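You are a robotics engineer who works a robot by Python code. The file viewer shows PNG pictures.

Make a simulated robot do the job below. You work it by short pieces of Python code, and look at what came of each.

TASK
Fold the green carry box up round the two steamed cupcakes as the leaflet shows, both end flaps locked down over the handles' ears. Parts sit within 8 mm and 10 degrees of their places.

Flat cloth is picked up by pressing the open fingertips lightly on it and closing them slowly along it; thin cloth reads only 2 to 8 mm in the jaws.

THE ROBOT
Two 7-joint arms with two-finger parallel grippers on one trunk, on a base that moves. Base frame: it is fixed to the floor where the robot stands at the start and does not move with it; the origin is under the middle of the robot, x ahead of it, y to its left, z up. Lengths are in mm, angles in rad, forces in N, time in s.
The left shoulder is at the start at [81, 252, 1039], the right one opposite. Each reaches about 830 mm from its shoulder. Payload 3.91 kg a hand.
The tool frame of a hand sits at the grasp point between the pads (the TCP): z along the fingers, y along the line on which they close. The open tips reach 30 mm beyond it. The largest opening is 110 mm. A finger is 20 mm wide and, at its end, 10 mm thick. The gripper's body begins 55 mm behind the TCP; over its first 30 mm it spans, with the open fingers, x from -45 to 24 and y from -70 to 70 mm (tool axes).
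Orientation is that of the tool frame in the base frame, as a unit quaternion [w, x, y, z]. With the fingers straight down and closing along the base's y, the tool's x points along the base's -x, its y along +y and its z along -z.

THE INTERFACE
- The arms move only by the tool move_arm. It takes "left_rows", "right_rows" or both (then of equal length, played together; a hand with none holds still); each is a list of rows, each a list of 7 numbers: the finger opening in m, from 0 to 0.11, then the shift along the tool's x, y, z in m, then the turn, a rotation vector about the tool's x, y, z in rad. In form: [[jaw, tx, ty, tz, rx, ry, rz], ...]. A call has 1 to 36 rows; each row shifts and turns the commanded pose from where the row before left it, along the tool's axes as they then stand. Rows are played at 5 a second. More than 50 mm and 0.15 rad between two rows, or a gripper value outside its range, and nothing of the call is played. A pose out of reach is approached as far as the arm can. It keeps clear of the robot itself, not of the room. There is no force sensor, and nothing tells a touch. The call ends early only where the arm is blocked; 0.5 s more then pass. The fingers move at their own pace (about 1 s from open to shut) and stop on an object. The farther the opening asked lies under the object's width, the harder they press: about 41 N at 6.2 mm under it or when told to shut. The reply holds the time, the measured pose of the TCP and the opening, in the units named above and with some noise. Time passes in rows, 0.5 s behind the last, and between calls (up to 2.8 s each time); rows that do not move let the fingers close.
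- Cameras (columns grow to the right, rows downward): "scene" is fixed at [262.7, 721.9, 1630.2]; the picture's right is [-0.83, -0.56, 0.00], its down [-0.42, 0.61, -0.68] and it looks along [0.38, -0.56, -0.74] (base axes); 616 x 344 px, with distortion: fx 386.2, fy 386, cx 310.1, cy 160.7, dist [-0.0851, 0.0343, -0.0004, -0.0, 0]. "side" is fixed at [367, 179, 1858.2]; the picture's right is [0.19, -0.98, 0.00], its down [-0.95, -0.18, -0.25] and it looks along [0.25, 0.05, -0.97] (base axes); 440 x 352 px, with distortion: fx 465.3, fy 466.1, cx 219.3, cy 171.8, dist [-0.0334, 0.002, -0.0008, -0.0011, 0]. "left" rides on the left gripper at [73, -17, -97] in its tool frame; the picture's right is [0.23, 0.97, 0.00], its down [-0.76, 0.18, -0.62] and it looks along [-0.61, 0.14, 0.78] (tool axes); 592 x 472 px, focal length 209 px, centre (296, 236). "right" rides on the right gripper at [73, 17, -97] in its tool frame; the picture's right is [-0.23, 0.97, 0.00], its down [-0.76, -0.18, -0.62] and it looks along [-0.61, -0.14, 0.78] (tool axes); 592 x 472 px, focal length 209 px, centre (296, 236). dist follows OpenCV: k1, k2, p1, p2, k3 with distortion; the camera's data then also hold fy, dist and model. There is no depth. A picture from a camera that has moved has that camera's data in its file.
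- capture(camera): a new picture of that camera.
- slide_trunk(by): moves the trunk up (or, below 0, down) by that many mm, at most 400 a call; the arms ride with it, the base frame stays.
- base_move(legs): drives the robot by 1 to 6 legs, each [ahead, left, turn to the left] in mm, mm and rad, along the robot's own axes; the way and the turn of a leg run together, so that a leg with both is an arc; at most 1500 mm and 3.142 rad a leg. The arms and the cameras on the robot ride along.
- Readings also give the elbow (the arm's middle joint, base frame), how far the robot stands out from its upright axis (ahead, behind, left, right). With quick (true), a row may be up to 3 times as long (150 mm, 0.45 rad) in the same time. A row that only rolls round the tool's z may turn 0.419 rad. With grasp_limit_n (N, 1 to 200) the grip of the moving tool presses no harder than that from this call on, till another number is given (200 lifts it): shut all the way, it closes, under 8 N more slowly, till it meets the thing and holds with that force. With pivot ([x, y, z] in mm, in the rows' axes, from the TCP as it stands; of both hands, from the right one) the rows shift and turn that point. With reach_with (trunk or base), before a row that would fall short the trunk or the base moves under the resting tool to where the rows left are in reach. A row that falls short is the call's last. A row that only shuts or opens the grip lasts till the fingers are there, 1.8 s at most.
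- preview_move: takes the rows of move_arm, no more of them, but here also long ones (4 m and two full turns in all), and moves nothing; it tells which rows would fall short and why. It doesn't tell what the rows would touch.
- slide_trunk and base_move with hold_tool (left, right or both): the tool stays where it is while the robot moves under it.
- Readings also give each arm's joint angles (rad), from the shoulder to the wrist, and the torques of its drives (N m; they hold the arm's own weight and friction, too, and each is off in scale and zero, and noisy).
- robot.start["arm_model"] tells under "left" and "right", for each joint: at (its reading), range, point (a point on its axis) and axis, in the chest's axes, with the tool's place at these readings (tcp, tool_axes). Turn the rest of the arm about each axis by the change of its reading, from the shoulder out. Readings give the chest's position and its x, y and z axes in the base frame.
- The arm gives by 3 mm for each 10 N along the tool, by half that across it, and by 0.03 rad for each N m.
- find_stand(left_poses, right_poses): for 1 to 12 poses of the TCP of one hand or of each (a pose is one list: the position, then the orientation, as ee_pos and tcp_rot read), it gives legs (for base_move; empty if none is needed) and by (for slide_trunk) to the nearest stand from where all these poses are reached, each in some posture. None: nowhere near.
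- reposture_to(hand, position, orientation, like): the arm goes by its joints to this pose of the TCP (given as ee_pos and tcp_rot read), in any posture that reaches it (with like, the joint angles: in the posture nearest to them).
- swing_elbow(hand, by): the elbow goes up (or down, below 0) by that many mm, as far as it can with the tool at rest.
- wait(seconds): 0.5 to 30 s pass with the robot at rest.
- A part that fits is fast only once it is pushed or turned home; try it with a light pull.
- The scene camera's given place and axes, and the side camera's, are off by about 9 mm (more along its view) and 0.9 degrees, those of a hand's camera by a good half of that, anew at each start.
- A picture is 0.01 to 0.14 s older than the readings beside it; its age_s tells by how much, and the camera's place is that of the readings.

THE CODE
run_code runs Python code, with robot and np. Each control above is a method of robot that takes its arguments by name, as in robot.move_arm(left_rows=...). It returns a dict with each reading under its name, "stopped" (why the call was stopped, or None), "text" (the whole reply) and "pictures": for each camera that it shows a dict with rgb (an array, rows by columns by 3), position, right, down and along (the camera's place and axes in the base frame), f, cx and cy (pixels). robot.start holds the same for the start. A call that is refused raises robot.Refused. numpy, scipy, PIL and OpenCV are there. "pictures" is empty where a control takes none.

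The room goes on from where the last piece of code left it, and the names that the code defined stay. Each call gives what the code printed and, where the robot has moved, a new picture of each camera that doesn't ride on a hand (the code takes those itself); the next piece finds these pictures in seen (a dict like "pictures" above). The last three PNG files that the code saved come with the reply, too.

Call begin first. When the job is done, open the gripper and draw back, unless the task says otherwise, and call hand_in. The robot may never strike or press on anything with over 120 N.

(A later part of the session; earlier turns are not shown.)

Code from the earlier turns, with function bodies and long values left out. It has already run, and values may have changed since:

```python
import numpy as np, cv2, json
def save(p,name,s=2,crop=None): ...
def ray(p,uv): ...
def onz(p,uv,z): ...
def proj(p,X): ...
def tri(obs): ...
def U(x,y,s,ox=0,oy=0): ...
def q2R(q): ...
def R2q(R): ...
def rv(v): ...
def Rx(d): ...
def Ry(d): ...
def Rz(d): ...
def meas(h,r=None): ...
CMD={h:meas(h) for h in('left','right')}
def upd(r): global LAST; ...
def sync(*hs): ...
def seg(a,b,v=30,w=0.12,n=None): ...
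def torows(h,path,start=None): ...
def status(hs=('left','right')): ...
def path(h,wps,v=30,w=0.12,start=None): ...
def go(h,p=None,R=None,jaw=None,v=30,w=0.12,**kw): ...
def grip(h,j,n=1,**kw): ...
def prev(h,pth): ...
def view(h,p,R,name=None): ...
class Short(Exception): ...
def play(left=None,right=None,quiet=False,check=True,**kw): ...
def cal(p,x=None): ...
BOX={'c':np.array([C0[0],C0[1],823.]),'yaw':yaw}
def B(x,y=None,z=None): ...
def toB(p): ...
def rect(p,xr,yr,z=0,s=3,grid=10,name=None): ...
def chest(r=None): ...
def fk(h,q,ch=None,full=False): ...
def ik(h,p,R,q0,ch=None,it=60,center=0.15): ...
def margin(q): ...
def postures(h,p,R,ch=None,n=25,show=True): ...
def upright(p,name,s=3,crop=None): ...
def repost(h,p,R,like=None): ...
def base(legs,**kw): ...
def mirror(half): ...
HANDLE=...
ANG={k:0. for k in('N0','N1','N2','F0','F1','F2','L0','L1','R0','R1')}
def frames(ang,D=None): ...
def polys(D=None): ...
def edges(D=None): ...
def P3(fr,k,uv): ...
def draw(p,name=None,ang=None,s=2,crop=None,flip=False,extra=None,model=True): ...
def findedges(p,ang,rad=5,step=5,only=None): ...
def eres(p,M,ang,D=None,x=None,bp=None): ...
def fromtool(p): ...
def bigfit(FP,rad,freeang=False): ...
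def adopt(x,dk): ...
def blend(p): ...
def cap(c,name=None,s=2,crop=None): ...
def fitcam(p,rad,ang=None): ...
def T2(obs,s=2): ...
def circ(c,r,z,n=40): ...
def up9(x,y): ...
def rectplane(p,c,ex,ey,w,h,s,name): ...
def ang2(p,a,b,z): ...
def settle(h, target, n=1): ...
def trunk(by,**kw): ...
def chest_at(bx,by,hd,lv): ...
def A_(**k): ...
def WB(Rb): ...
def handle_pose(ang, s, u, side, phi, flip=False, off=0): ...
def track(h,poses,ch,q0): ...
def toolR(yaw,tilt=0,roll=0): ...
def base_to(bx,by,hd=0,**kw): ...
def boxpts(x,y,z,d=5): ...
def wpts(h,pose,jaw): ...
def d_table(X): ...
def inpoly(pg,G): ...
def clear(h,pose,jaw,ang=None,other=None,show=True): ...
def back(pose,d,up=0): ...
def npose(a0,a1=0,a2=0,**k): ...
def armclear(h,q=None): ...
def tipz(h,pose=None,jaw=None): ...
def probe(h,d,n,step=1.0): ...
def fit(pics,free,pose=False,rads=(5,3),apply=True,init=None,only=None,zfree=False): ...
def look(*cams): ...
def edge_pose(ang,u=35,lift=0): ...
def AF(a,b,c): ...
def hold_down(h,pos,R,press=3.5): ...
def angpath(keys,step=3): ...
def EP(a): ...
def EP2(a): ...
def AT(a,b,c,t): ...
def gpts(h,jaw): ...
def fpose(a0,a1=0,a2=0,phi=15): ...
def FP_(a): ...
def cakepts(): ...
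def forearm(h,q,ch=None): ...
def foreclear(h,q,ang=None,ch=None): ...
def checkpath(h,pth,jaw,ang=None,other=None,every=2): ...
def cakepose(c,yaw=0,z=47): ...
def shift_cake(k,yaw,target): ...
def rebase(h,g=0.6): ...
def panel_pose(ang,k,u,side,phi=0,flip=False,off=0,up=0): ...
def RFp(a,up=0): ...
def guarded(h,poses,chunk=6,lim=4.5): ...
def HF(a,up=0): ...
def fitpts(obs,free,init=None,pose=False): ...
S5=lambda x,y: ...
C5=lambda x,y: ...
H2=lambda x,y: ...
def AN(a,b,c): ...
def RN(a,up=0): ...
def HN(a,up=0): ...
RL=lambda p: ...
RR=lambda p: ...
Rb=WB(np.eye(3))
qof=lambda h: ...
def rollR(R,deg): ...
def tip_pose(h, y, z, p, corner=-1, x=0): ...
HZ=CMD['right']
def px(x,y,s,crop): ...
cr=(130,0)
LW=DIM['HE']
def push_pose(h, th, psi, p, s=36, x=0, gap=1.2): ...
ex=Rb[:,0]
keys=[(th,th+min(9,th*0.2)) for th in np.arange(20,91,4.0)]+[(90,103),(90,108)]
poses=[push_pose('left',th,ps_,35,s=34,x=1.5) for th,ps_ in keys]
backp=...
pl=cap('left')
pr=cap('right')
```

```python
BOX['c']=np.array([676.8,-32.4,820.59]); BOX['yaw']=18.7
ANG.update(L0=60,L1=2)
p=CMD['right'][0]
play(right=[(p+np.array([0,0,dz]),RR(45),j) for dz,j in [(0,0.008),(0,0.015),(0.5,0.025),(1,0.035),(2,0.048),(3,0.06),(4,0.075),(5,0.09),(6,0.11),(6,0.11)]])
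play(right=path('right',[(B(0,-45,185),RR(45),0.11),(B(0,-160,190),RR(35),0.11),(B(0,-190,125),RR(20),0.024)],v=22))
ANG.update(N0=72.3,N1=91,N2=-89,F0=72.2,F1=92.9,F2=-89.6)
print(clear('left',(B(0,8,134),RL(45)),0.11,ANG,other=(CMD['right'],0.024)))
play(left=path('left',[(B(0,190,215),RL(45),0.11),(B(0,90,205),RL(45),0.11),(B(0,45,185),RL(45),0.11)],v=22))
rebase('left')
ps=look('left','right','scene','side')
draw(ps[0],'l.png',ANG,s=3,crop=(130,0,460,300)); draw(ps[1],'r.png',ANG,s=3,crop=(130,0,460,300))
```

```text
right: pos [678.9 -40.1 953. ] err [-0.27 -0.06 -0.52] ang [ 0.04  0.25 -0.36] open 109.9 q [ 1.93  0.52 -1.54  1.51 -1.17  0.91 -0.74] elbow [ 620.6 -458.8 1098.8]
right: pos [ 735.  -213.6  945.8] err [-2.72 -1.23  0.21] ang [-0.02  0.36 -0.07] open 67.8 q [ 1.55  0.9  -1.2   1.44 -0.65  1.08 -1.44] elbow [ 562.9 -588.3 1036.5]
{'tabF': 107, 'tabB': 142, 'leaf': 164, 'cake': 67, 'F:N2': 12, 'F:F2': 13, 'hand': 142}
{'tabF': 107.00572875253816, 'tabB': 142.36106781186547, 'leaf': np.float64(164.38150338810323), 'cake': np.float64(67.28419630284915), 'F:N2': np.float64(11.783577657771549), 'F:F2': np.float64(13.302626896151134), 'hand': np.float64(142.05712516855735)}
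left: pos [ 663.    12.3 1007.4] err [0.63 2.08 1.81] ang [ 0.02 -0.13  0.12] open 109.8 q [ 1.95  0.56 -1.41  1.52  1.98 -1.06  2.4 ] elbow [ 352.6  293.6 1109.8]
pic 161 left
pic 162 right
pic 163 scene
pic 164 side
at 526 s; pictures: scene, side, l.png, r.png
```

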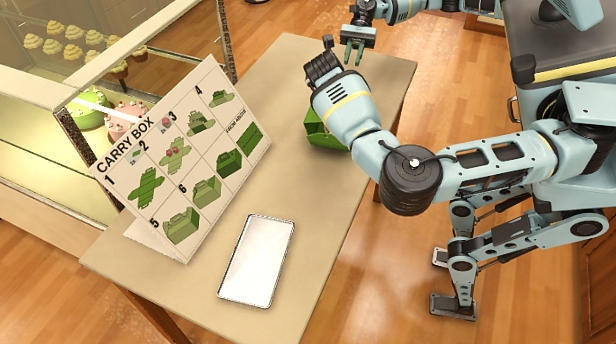

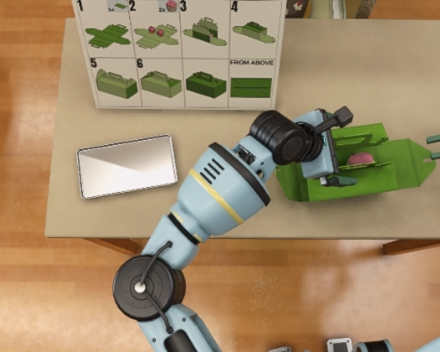

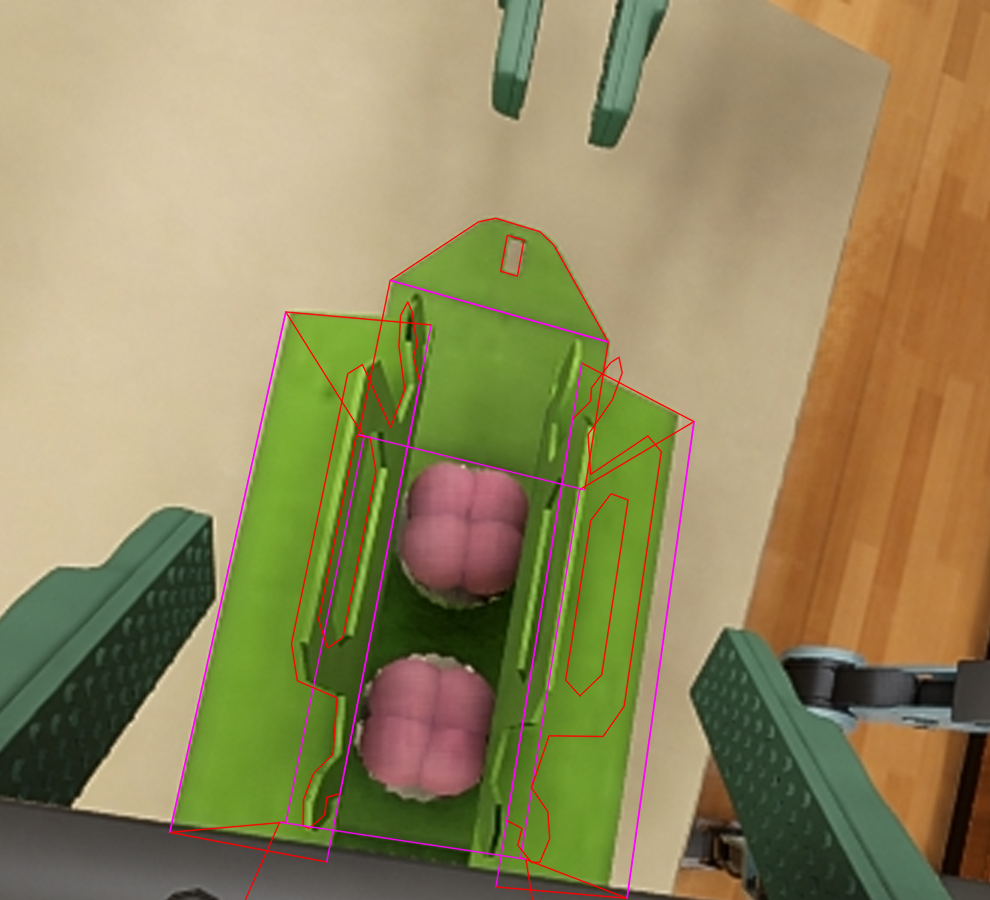

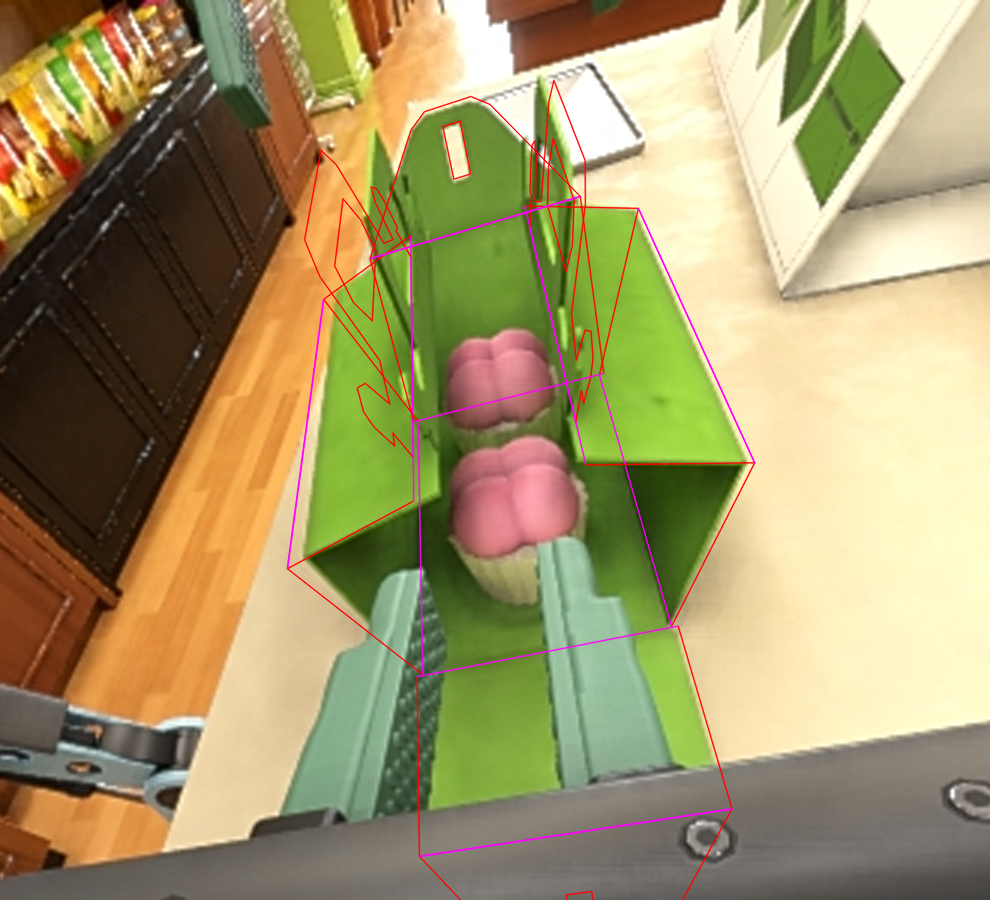

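```python
def gather(h,o):
    R=(RL if h=='left' else RR)(45); sg=1 if h=='left' else -1
    play(**{h:path(h,[(B(0,8*sg,134),R,0.11)],v=15)})
    rebase(h)
    p=CMD[h][0]
    seq=[(p-np.array([0,0,dz]),R,j) for dz,j in [(0,0.095),(0,0.085),(0.5,0.075),(1,0.065),(2,0.055),(3,0.045),(3.5,0.038),(4,0.031),(4.5,0.024),(5,0.017),(5.5,0.011),(6,0.007)]]
    play(**{h:seq})
    print('holder at',np.round(toB(meas(h)[0]),1))
def level(o,z=81):
    R=(RL if o=='left' else RR); sg=1 if o=='left' else -1
    play(**{o:path(o,[(B(0,sg*160,160),R(35),0.024),(*tip_pose(o,85,120,50),0.024),(*tip_pose(o,72,96,50),0.024)],v=20)})
    rebase(o)
gather('left','right')
ANG.update(N0=89,N1=90,N2=-89,F0=89,F1=90,F2=-89)
level('right')
pl=cap('left'); pr=cap('right')
draw(pl,'l.png',ANG,s=4,crop=(170,40,420,290)); draw(pr,'r.png',ANG,s=4,crop=(170,40,420,290))
```

```text
left: pos [675.  -26.8 953.9] err [ 0.76 -1.98 -0.69] ang [ 0.02 -0.13  0.12] open 109.8 q [ 1.87  0.47 -1.44  1.48  1.9  -0.96  2.41] elbow [ 369.2  272.2 1084.2]
left: pos [672.5 -25.1 946.5] err [-2.19  0.91 -1.68] ang [ 0.03 -0.19 -0.03] open 6.4 q [ 1.88  0.48 -1.47  1.49  1.92 -0.94  2.4 ] elbow [ 369.4  268.8 1080.5]
holder at [ -1.7   8.3 125.9]
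right: pos [ 704.5 -112.9  946. ] err [ 0.89 -1.29  0.  ] ang [-0.08  0.23 -0.08] open 23.8 q [ 1.96  0.67 -1.55  1.56 -1.15  1.01 -0.82] elbow [ 612.8 -509.6 1104.8]
pic 165 left
pic 166 right
at 540 s; pictures: scene, side, l.png, r.png
```

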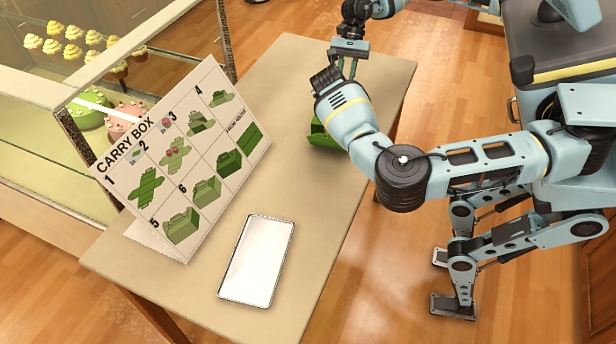

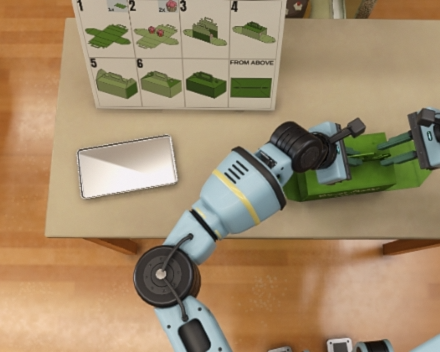

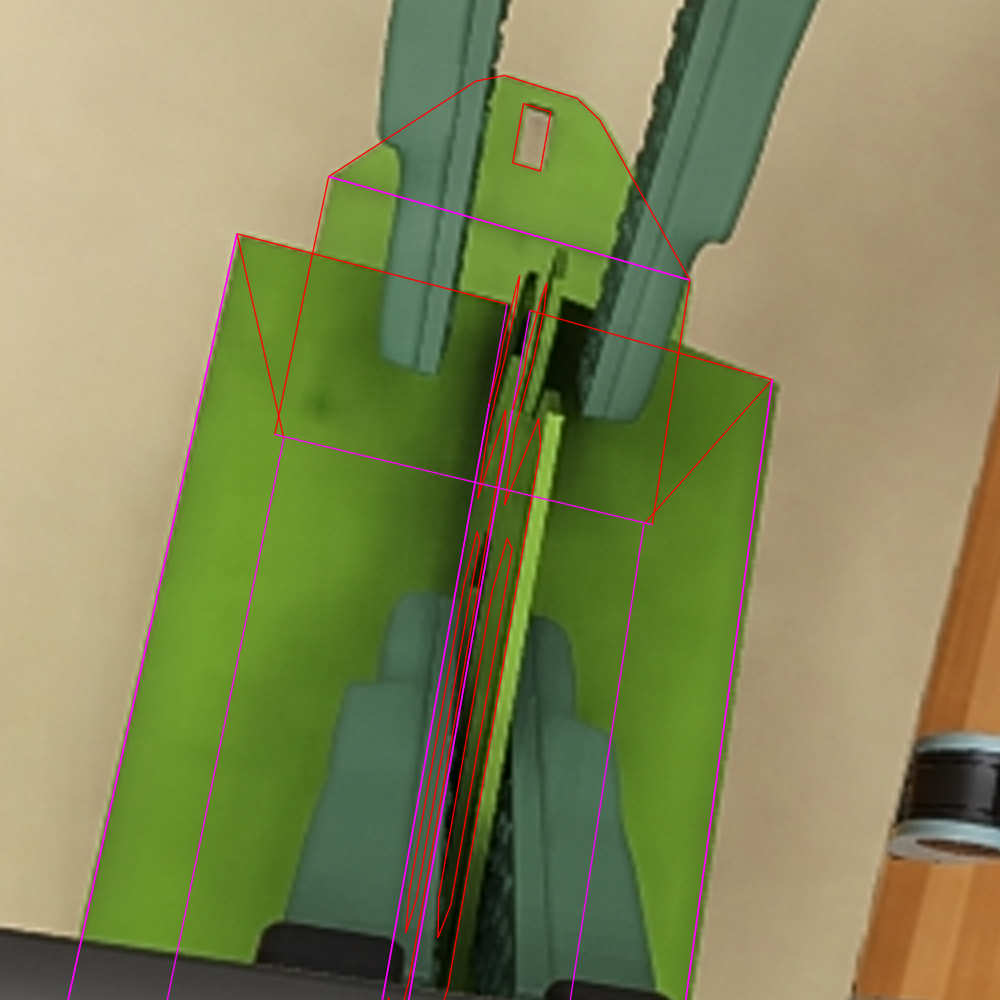

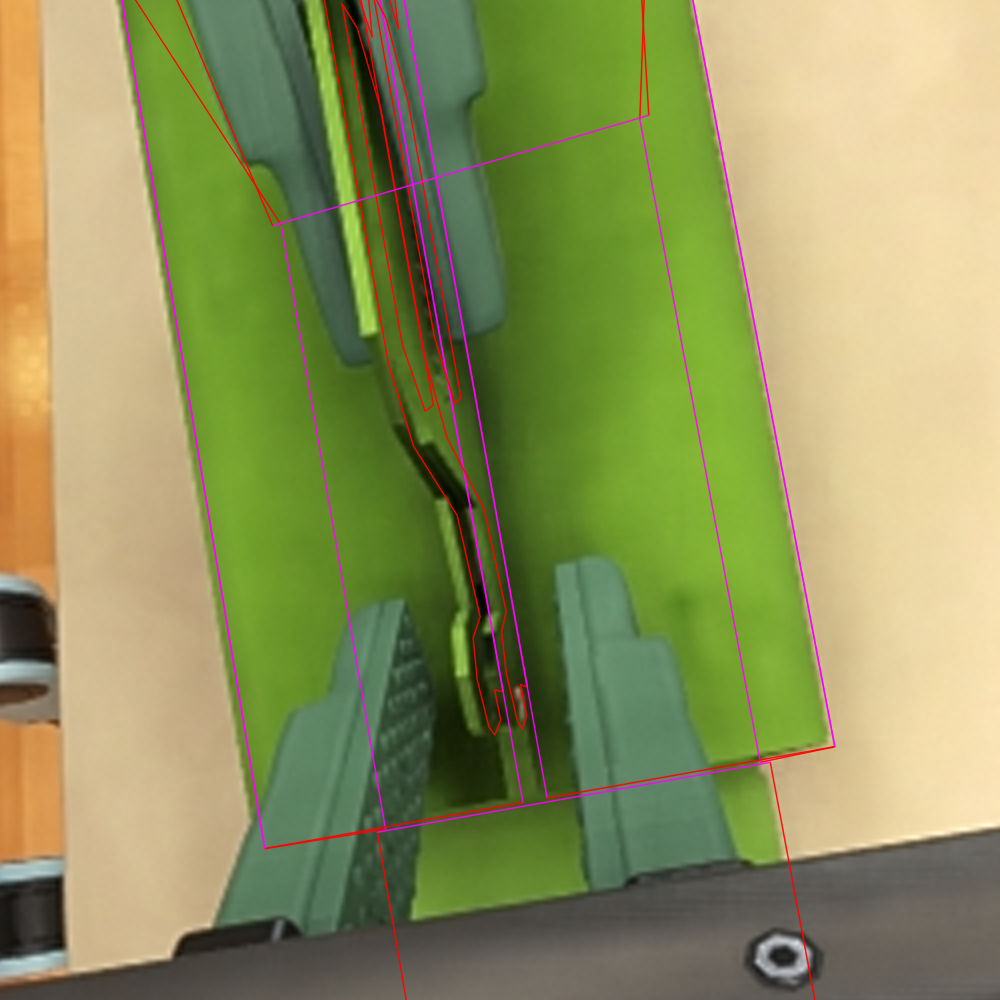

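```python
Rb=WB(np.eye(3)); ex,ey,ez=Rb.T
play(left=path('left',[(CMD['left'][0]+ex*1.5+ez*1.0,RL(45),0.007)],v=1))
play(right=path('right',[(*tip_pose('right',72,80.5,50),0.024)],v=4))
print(toB(meas('right')[0]), toB(tip_pose('right',72,81,50)[0]), toB(meas('left')[0]))
grip('left',0.0,3,grasp_limit_n=30)
play(right=path('right',[(*tip_pose('right',85,118,50),0.024),(B(0,-160,150),RR(35),0.024),(B(0,-175,105),RR(15),0.024)],v=20))
ANG.update(N0=90,N1=90,N2=-90,F0=90,F1=90,F2=-90)
status()
pl=cap('left'); pr=cap('right')
draw(pr,'r.png',ANG,s=5,crop=(190,0,400,260)); draw(pl,'l.png',ANG,s=4,crop=(170,40,420,290))
```

```text
left: pos [674.3 -24.8 946.7] err [-1.81  0.73 -2.48] ang [ 0.03 -0.19 -0.03] open 6.5 q [ 1.88  0.48 -1.47  1.49  1.92 -0.95  2.4 ] elbow [ 368.9  270.5 1083.6]
right: pos [ 705.  -112.2  929.8] err [ 1.39 -0.59 -0.7 ] ang [ 0.03  0.2  -0.18] open 23.8 q [ 1.93  0.66 -1.56  1.55 -1.17  0.99 -0.83] elbow [ 611.3 -508.2 1098.7]
[  1.13 -84.63 109.21] [ -0.   -83.62 110.41] [  0.07   8.   126.51]
left: pos [674.1 -24.8 946.9] err [-2.01  0.73 -2.28] ang [ 0.   -0.05 -0.09] open 3.7 q [ 1.88  0.48 -1.47  1.49  1.92 -0.95  2.4 ] elbow [ 368.9  270.5 1083.6]
right: pos [ 731.7 -197.9  925.7] err [-1.21  0.26  0.11] ang [-0.11  0.17 -0.1 ] open 23.8 q [ 1.5   0.85 -1.2   1.4  -0.57  1.05 -1.54] elbow [ 566.2 -573.2 1017.6]
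left: pos [674.1 -24.6 947.1] err [-2.01  0.93 -2.08] ang [ 0.   -0.05 -0.09] open 3.7 q [ 1.88  0.48 -1.47  1.49  1.92 -0.95  2.4 ] elbow [ 370.3  270.8 1083.7]
right: pos [ 731.7 -197.9  925.7] err [-1.21  0.26  0.11] ang [-0.11  0.17 -0.1 ] open 23.8 q [ 1.5   0.85 -1.2   1.4  -0.57  1.05 -1.54] elbow [ 566.2 -573.2 1017.6]
pic 167 left
pic 168 right
at 545 s; pictures: scene, side, r.png, l.png
```

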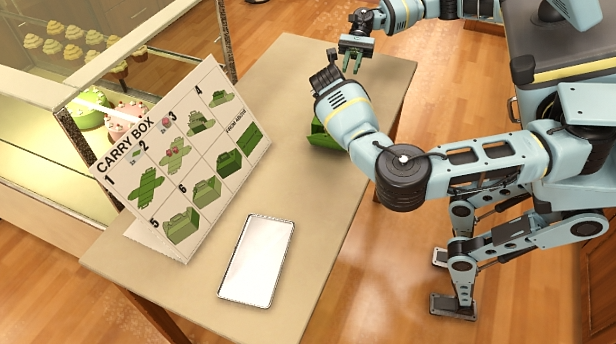

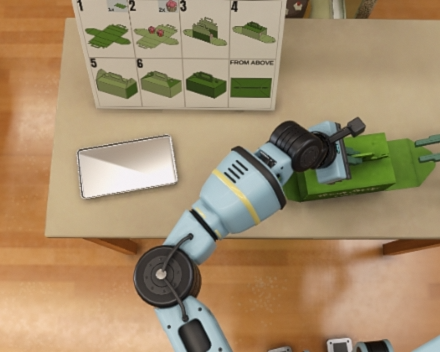

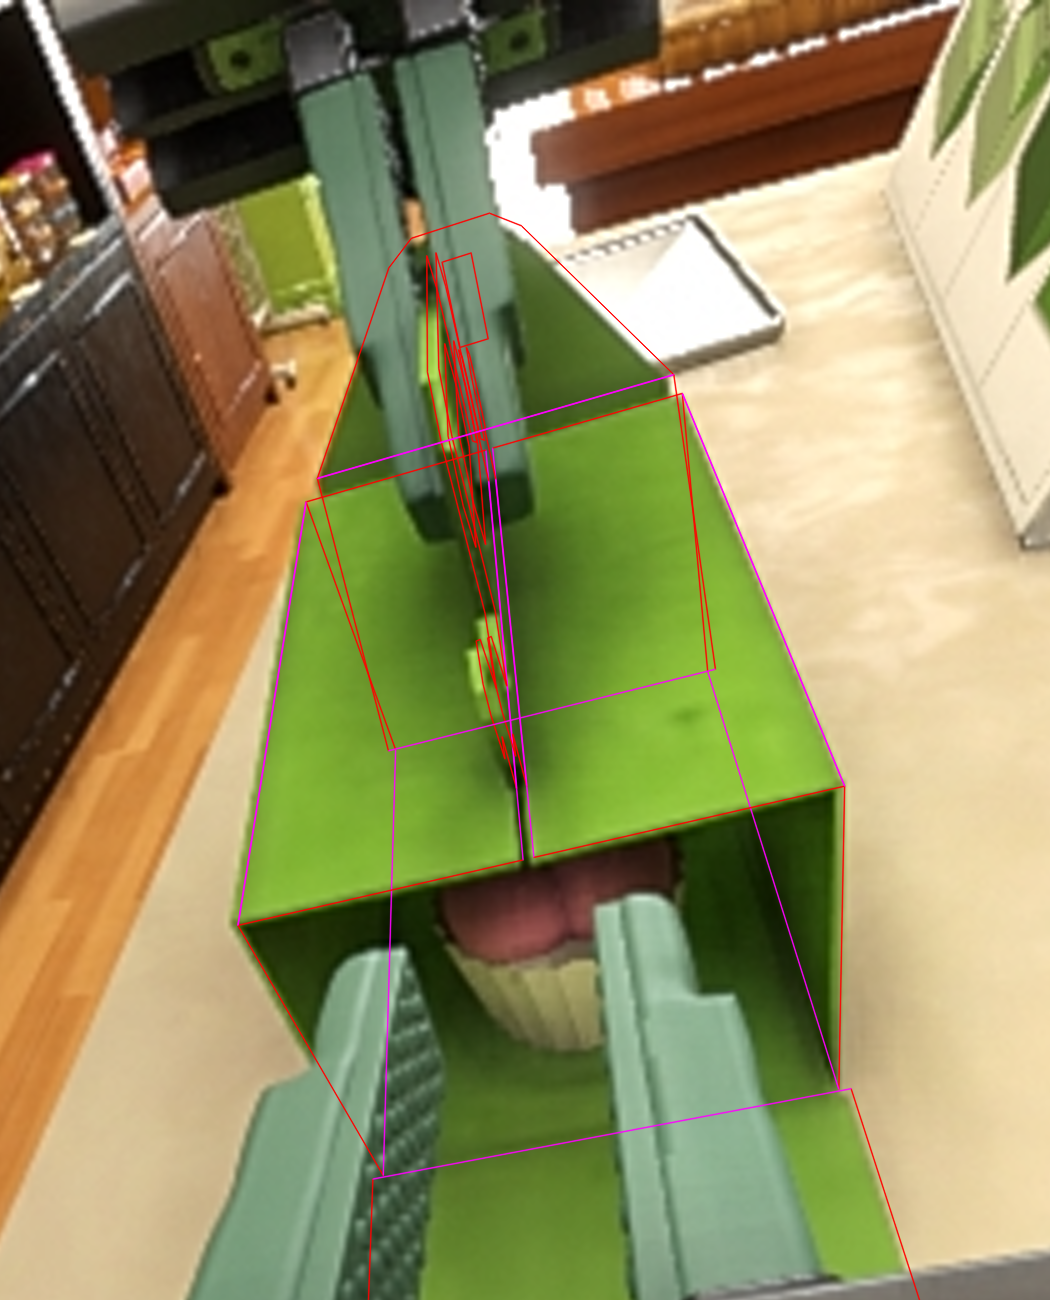

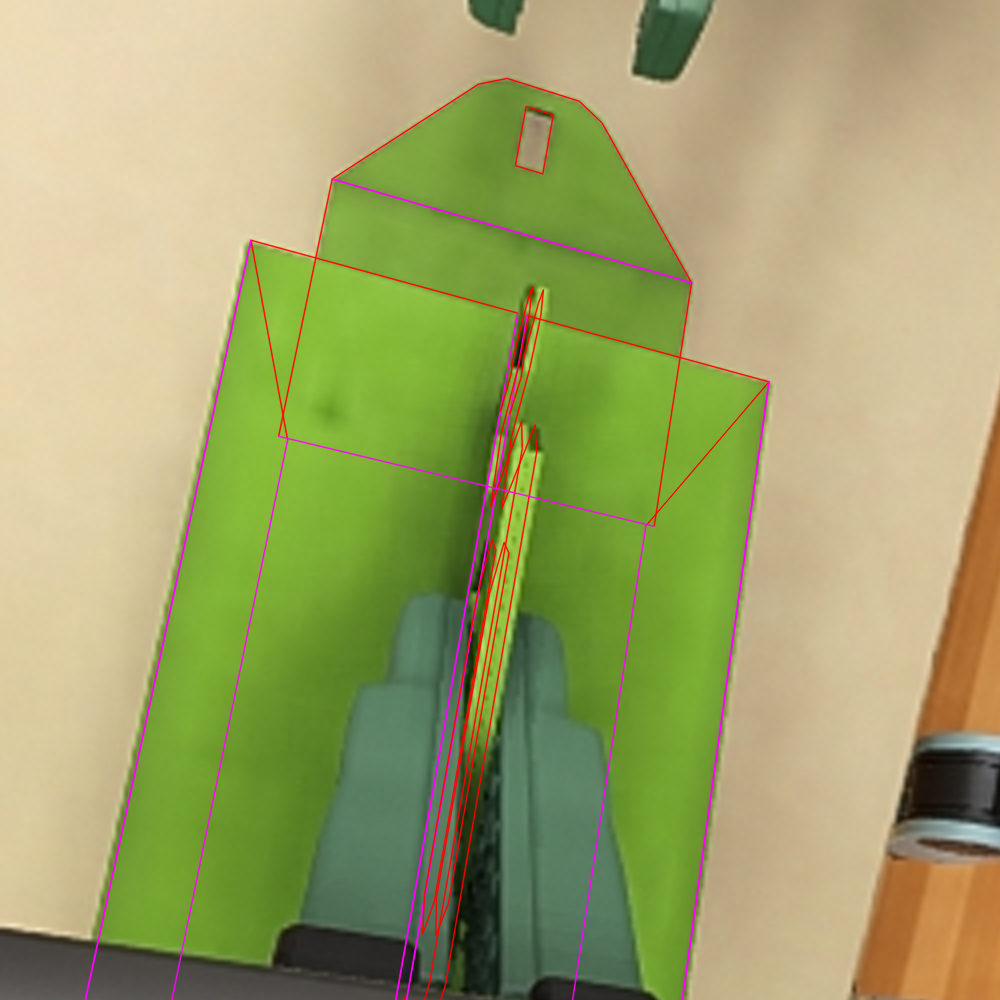

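```python
HM=meas('left'); HZ=CMD['left']
Pr=tip_pose('right',252,20.5,35,corner=1)
clear('right',Pr,0.008,ANG)
play(right=path('right',[(B(0,-270,105),RR(30),0.008),(Pr[0]+[0,0,20],Pr[1],0.008)],v=20))
rebase('right')
play(right=path('right',[(Pr[0],Pr[1],0.008)],v=6))
print(toB(meas('right')[0]))
play(left=path('left',[(HM[0]+[0,0,42],HZ[1],0.0)],v=3))
pl=cap('left'); pr=cap('right')
draw(pl,'l.png',ANG,s=3,crop=(130,0,460,300),model=False); draw(pr,'r.png',ANG,s=3,crop=(130,0,460,300),model=False)
```

```text
{'tabF': 5, 'tabB': 25, 'leaf': 404, 'cake': 177}
right: pos [ 765.7 -299.   868.5] err [-1.61  0.81 -1.61] ang [-0.17  0.14 -0.17] open 8.3 q [ 1.57  0.95 -1.29  1.28 -0.81  1.2  -1.54] elbow [ 558.9 -607.2 1040.7]
right: pos [ 767.5 -299.3  851.1] err [0.19 0.51 0.99] ang [-0.17  0.14 -0.17] open 8.3 q [ 1.54  0.93 -1.29  1.24 -0.81  1.2  -1.58] elbow [ 557.6 -599.6 1035.8]
[   0.34 -281.89   30.51]
left: pos [674.1 -24.  988.1] err [ 0.   0.6 -1. ] ang [-0.07 -0.07  0.08] open 3.7 q [ 1.93  0.48 -1.44  1.5   1.93 -1.    2.44] elbow [ 370.8  271.1 1100.9]
pic 169 left
pic 170 right
at 552 s; pictures: scene, side, l.png, r.png
```

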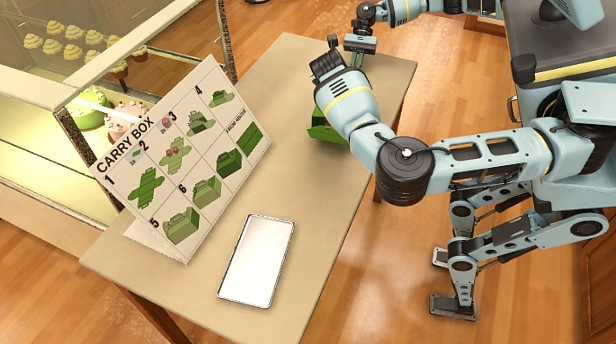

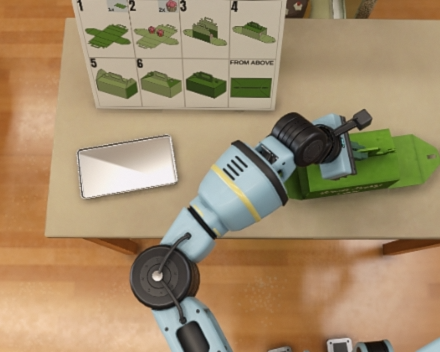

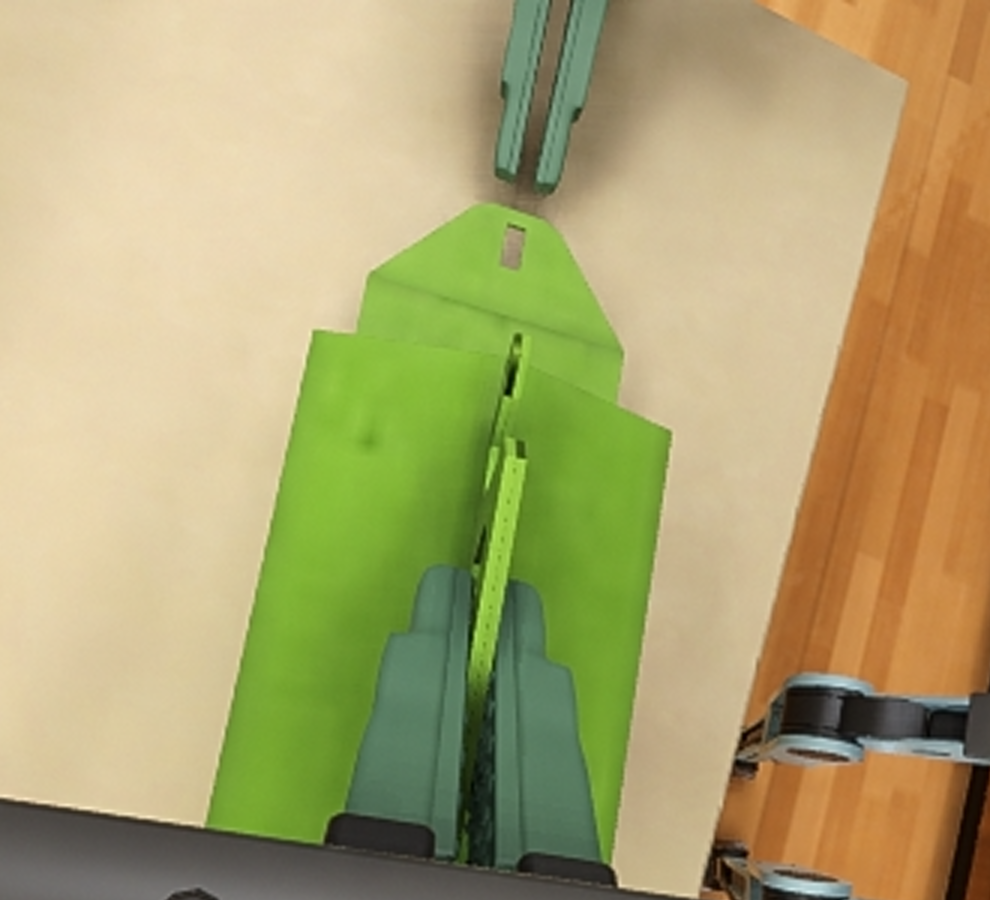

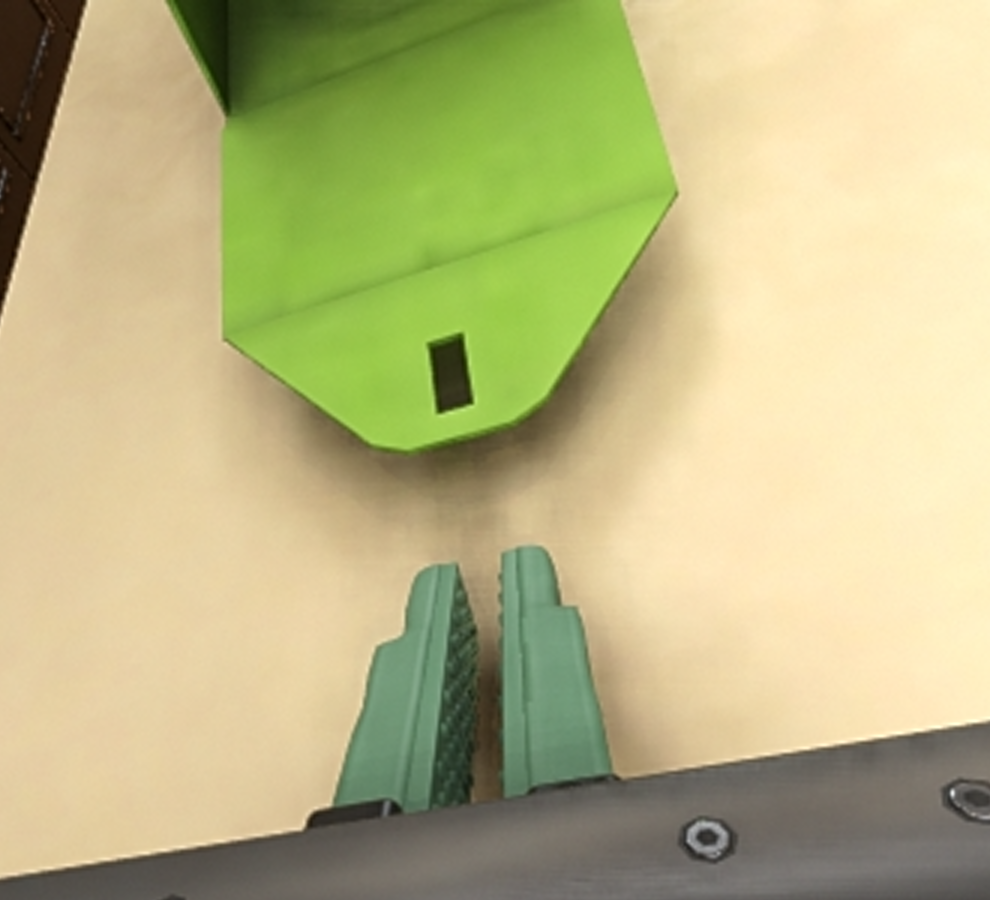

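```python
zs=[]
for a,b in [((516,225),(455,408)),((370,274),(678,193)),((624,351),(223,339))]:
    o=tri([(cal(pl),px(*a,3,cr)),(cal(pr),px(*b,3,cr))]); print(np.round(toB(o[0]),1),o[1]); zs.append(toB(o[0])[2])
assert zs[0]>27
play(right=path('right',[(*tip_pose('right',212,20,35,corner=1,x=1),0.008)],v=6))
P18=push_pose('right',18,18,35,s=33,x=1)
n=16
pW0=CMD['right'][0]; pH0=CMD['left'][0]; pH1=HM[0]+[0,0,1]
play(right=[(pW0+(P18[0]-pW0)*min(1,2*(i+1)/n),P18[1],0.008) for i in range(n)], left=[(pH0+(pH1-pH0)*(i+1)/n,HZ[1],0.0) for i in range(n)])
print(toB(meas('left')[0]),toB(HM[0]))
ANG.update(R0=17,R1=1)
pl=cap('left'); pr=cap('right')
draw(pl,'l.png',ANG,s=3,crop=(130,0,460,300)); draw(pr,'r.png',ANG,s=3,crop=(130,0,460,300))
```

```text
[   1.  -219.    30.1] [0.5, 0.5]
[  57.9 -176.9   30.5] [0.0, 0.0]
[ -56.9 -177.2   27.4] [0.4, 0.4]
right: pos [ 754.5 -262.7  851.2] err [-0.94 -1.1   1.59] ang [-0.17  0.14 -0.17] open 8.3 q [ 1.54  0.89 -1.3   1.31 -0.85  1.12 -1.5 ] elbow [ 563.8 -587.7 1028.6]
left: pos [672.  -24.2 947.7] err [-2.1  0.4 -0.4] ang [-0.07 -0.07  0.08] open 3.7 q [ 1.87  0.48 -1.47  1.49  1.91 -0.95  2.4 ] elbow [ 369.5  268.6 1083.4]
right: pos [ 753.4 -258.3  860.2] err [-0.96  0.11  0.32] ang [-0.05  0.13 -0.27] open 8.3 q [ 1.58  0.91 -1.34  1.33 -0.83  1.11 -1.49] elbow [ 564.4 -590.2 1037.7]
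[ -1.92   9.31 127.11] [ -0.06   8.25 126.51]
pic 171 left
pic 172 right
at 557 s; pictures: scene, side, l.png, r.png
```

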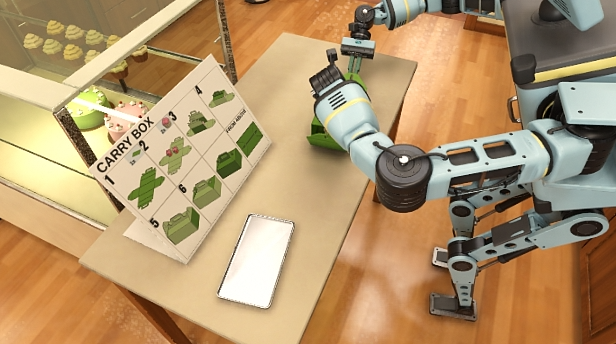

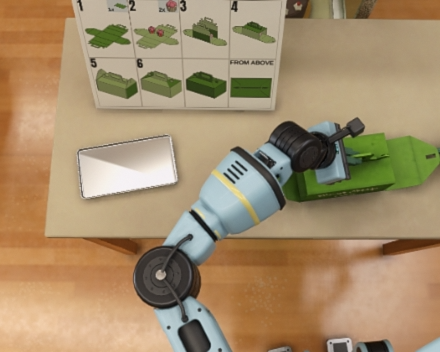

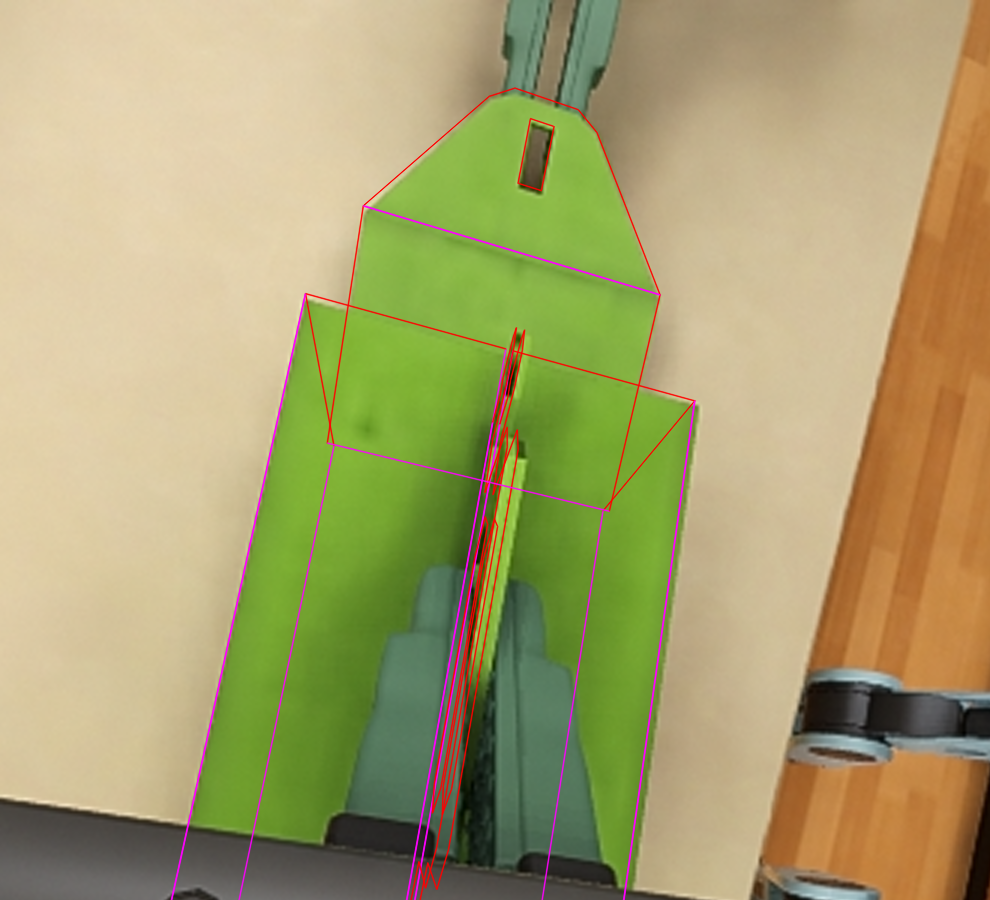

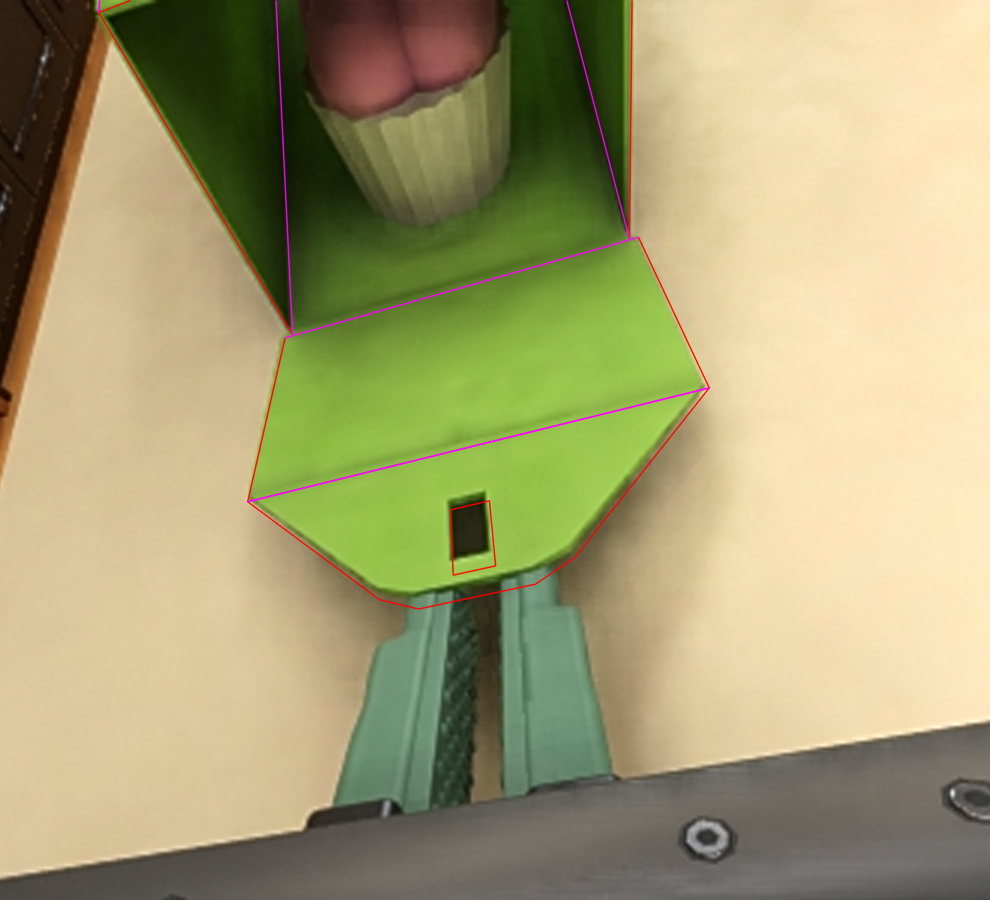

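```python
BOX['c']=B(-0.3,1.1,0)
play(left=path('left',[(CMD['left'][0]+ex*1.6,HZ[1],0.0)],v=1))
print(toB(meas('left')[0]))
keys=[(th,th+min(4,th*0.1)) for th in np.arange(20,91,4.0)]+[(90,100),(90,106)]
poses=[push_pose('right',th,ps_,35,s=34) for th,ps_ in keys]
guarded('right',poses[:10],chunk=5)
grip('right',0.014,1)
guarded('right',poses[10:],chunk=5)
ANG.update(R0=90,R1=16)
print(toB(meas('left')[0]))
pl=cap('left'); pr=cap('right')
draw(pr,'r.png',ANG,s=4,crop=(170,20,430,290)); draw(pl,'l.png',ANG,s=4,crop=(170,0,430,270))
```

```text
left: pos [673.2 -23.5 948.6] err [-2.42  0.59  0.5 ] ang [-0.07 -0.07  0.08] open 3.7 q [ 1.87  0.48 -1.46  1.48  1.92 -0.95  2.39] elbow [ 369.   264.7 1081.9]
[ -0.26   8.48 128.01]
right: pos [ 735.4 -212.9  929.7] err [-1.72 -1.35  1.89] ang [-0.27  0.09 -0.28] open 7.0 q [ 1.7   0.9  -1.33  1.5  -0.89  1.07 -1.25] elbow [ 572.5 -586.3 1062.8]
right: pos [ 735.5 -212.9  930. ] err [-1.62 -1.35  2.19] ang [-0.23  0.06 -0.2 ] open 14.0 q [ 1.7   0.9  -1.33  1.5  -0.89  1.07 -1.25] elbow [ 572.5 -586.3 1062.8]
right: pos [ 714.6 -143.1  947.7] err [ 0.9  -0.73  1.42] ang [-0.23  0.06 -0.2 ] open 14.0 q [ 1.77  0.78 -1.39  1.55 -0.96  0.96 -1.08] elbow [ 594.7 -547.9 1069.4]
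[ -0.2    8.04 128.11]
pic 173 left
pic 174 right
at 564 s; pictures: scene, side, r.png, l.png
```

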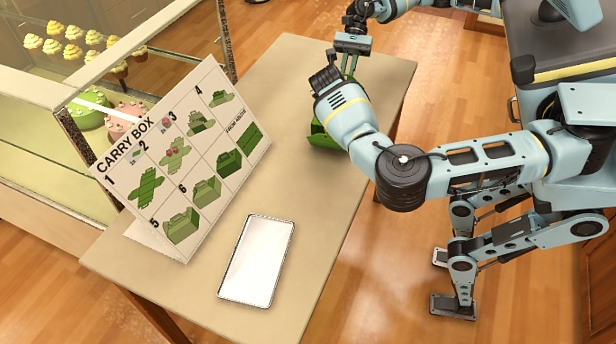

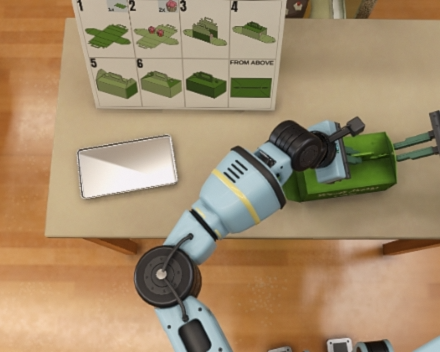

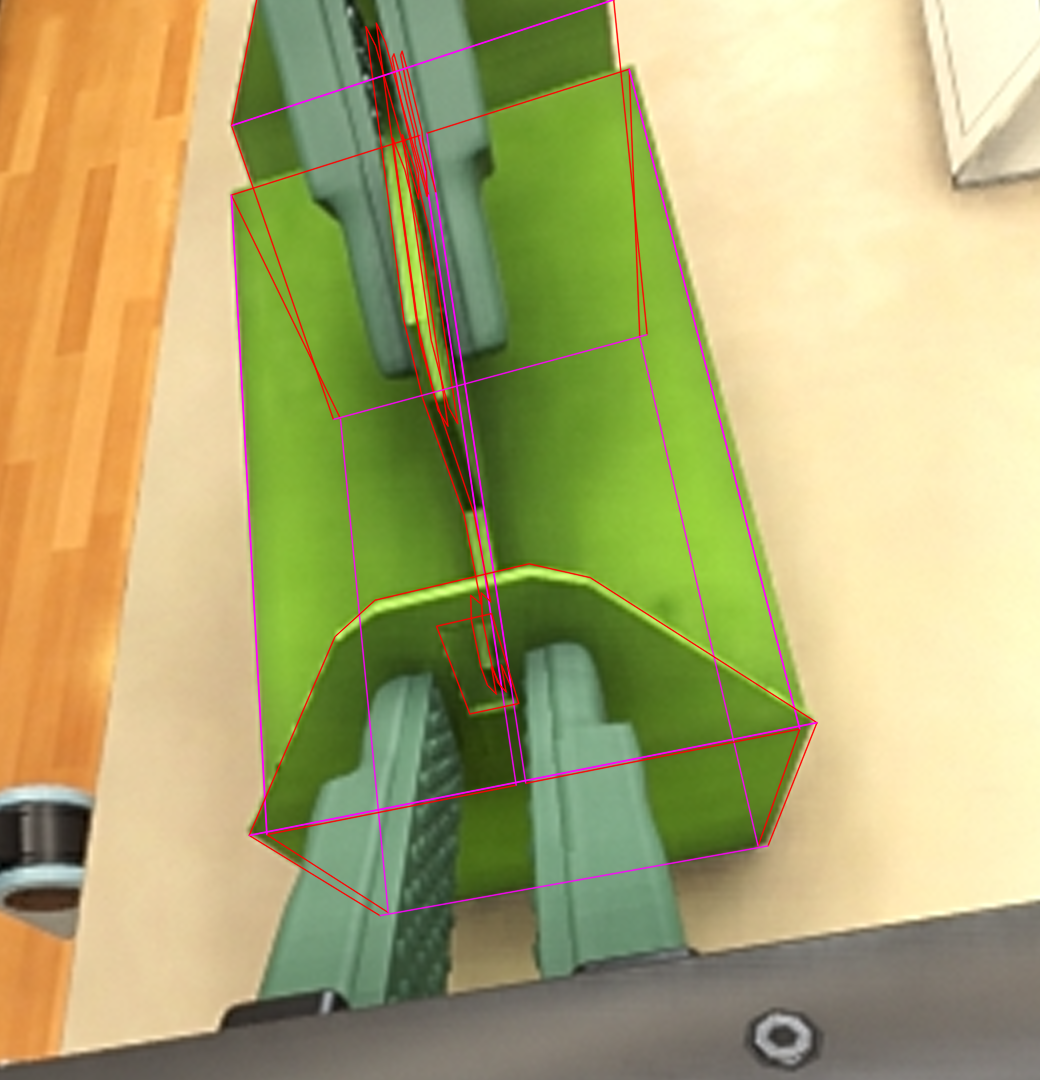

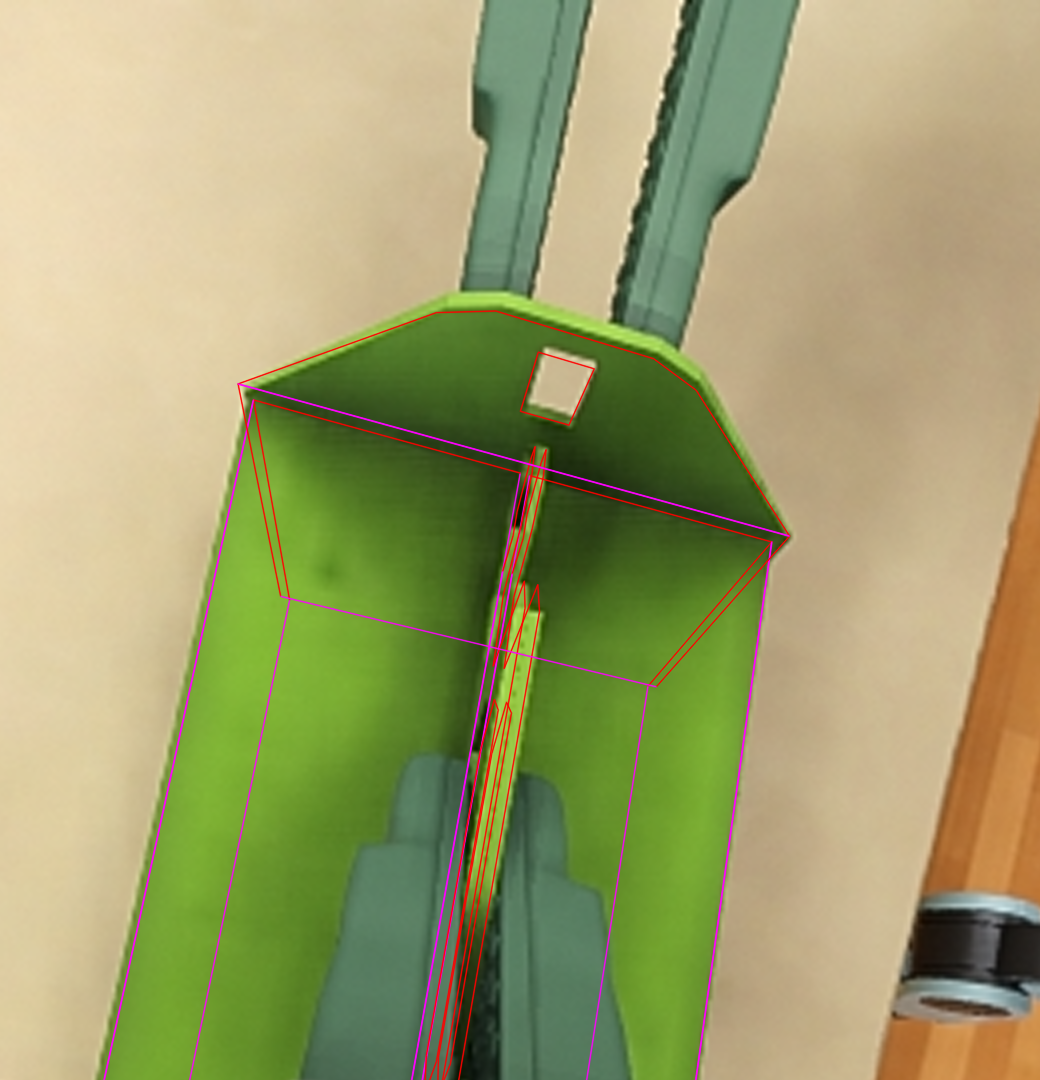

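```python
from matplotlib.path import Path as MP
except_=None
```

```text
Traceback (most recent call last):
  File "code114", line 1, in <module>
    from matplotlib.path import Path as MP
ModuleNotFoundError: No module named 'matplotlib'
at 564 s; pictures: none, as the robot has not moved
```

```python
import cv2
ear=np.array([(v,81+u) for u,v in HANDLE[:11]]+[(0,137.5),(0,81)],np.float32)
def free(th,psi,h=0):
    t,q=np.radians([th,psi]); Hf=np.array([95,0])+LW*np.array([np.cos(t),np.sin(t)])
    d=np.array([np.cos(q),np.sin(q)]); n=np.array([np.sin(q),-np.cos(q)])
    m=1e9
    for s in list(np.arange(12,22.1,1))+list(np.arange(43,50.6,1.5)):
        for o in (-1,0,1):
            P=Hf+s*d+o*n
            m=min(m,-cv2.pointPolygonTest(ear+np.array([0,h],np.float32),(float(P[0]),float(P[1])),True))
    return m
ds=np.arange(0,8.1,1)
print('psi  '+' '.join('%5.0f'%d for d in ds))
for psi in range(118,172,3):
    print(psi,' ',' '.join('%5.1f'%free(90-np.degrees(d/LW),psi) for d in ds))
```

```text
psi      0     1     2     3     4     5     6     7     8
118     1.4   2.4   3.3   4.3   5.3   6.3   7.3   8.3   9.3
121     0.3   1.3   2.3   3.3   4.3   5.3   6.3   7.3   8.3
124    -0.4   0.6   1.5   2.5   3.5   4.4   5.4   6.4   7.4
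127    -1.0  -0.1   0.9   1.8   2.8   3.8   4.7   5.7   6.7
130    -1.6  -0.7   0.3   1.3   2.2   3.2   4.1   5.1   5.1
133    -2.1  -1.2  -0.2   0.7   1.7   2.6   3.6   4.2   3.7
136    -2.6  -1.7  -0.7   0.2   1.2   2.2   3.1   3.4   2.9
139    -3.0  -2.1  -1.1  -0.2   0.8   1.7   2.7   2.5   2.0
142    -3.4  -2.5  -1.5  -0.5   0.4   1.4   1.9   1.4   0.9
145    -3.4  -2.8  -1.8  -0.9   0.1   1.1   1.3   0.4  -0.2
148    -3.5  -2.8  -2.1  -1.1  -0.1   0.8   1.3   0.4  -0.4
151    -3.1  -2.8  -2.1  -1.3  -0.3   0.6   1.5   0.6  -0.3
154    -2.1  -2.2  -2.1  -1.3  -0.5   0.5   1.5   0.7  -0.2
157    -1.0  -1.1  -1.3  -1.3  -0.4   0.5   1.4   0.6  -0.4
160     0.2  -0.0  -0.2  -0.3  -0.5   0.5   1.3   0.3  -0.6
163    -1.9  -1.5  -1.2  -0.9  -0.6  -0.3  -0.1  -0.0  -1.0
166    -4.5  -4.2  -3.9  -3.5  -3.3  -3.0  -2.7  -2.4  -2.2
169    -7.1  -6.8  -6.5  -6.2  -5.9  -5.6  -5.3  -5.0  -4.8
at 564 s; pictures: none, as the robot has not moved
```

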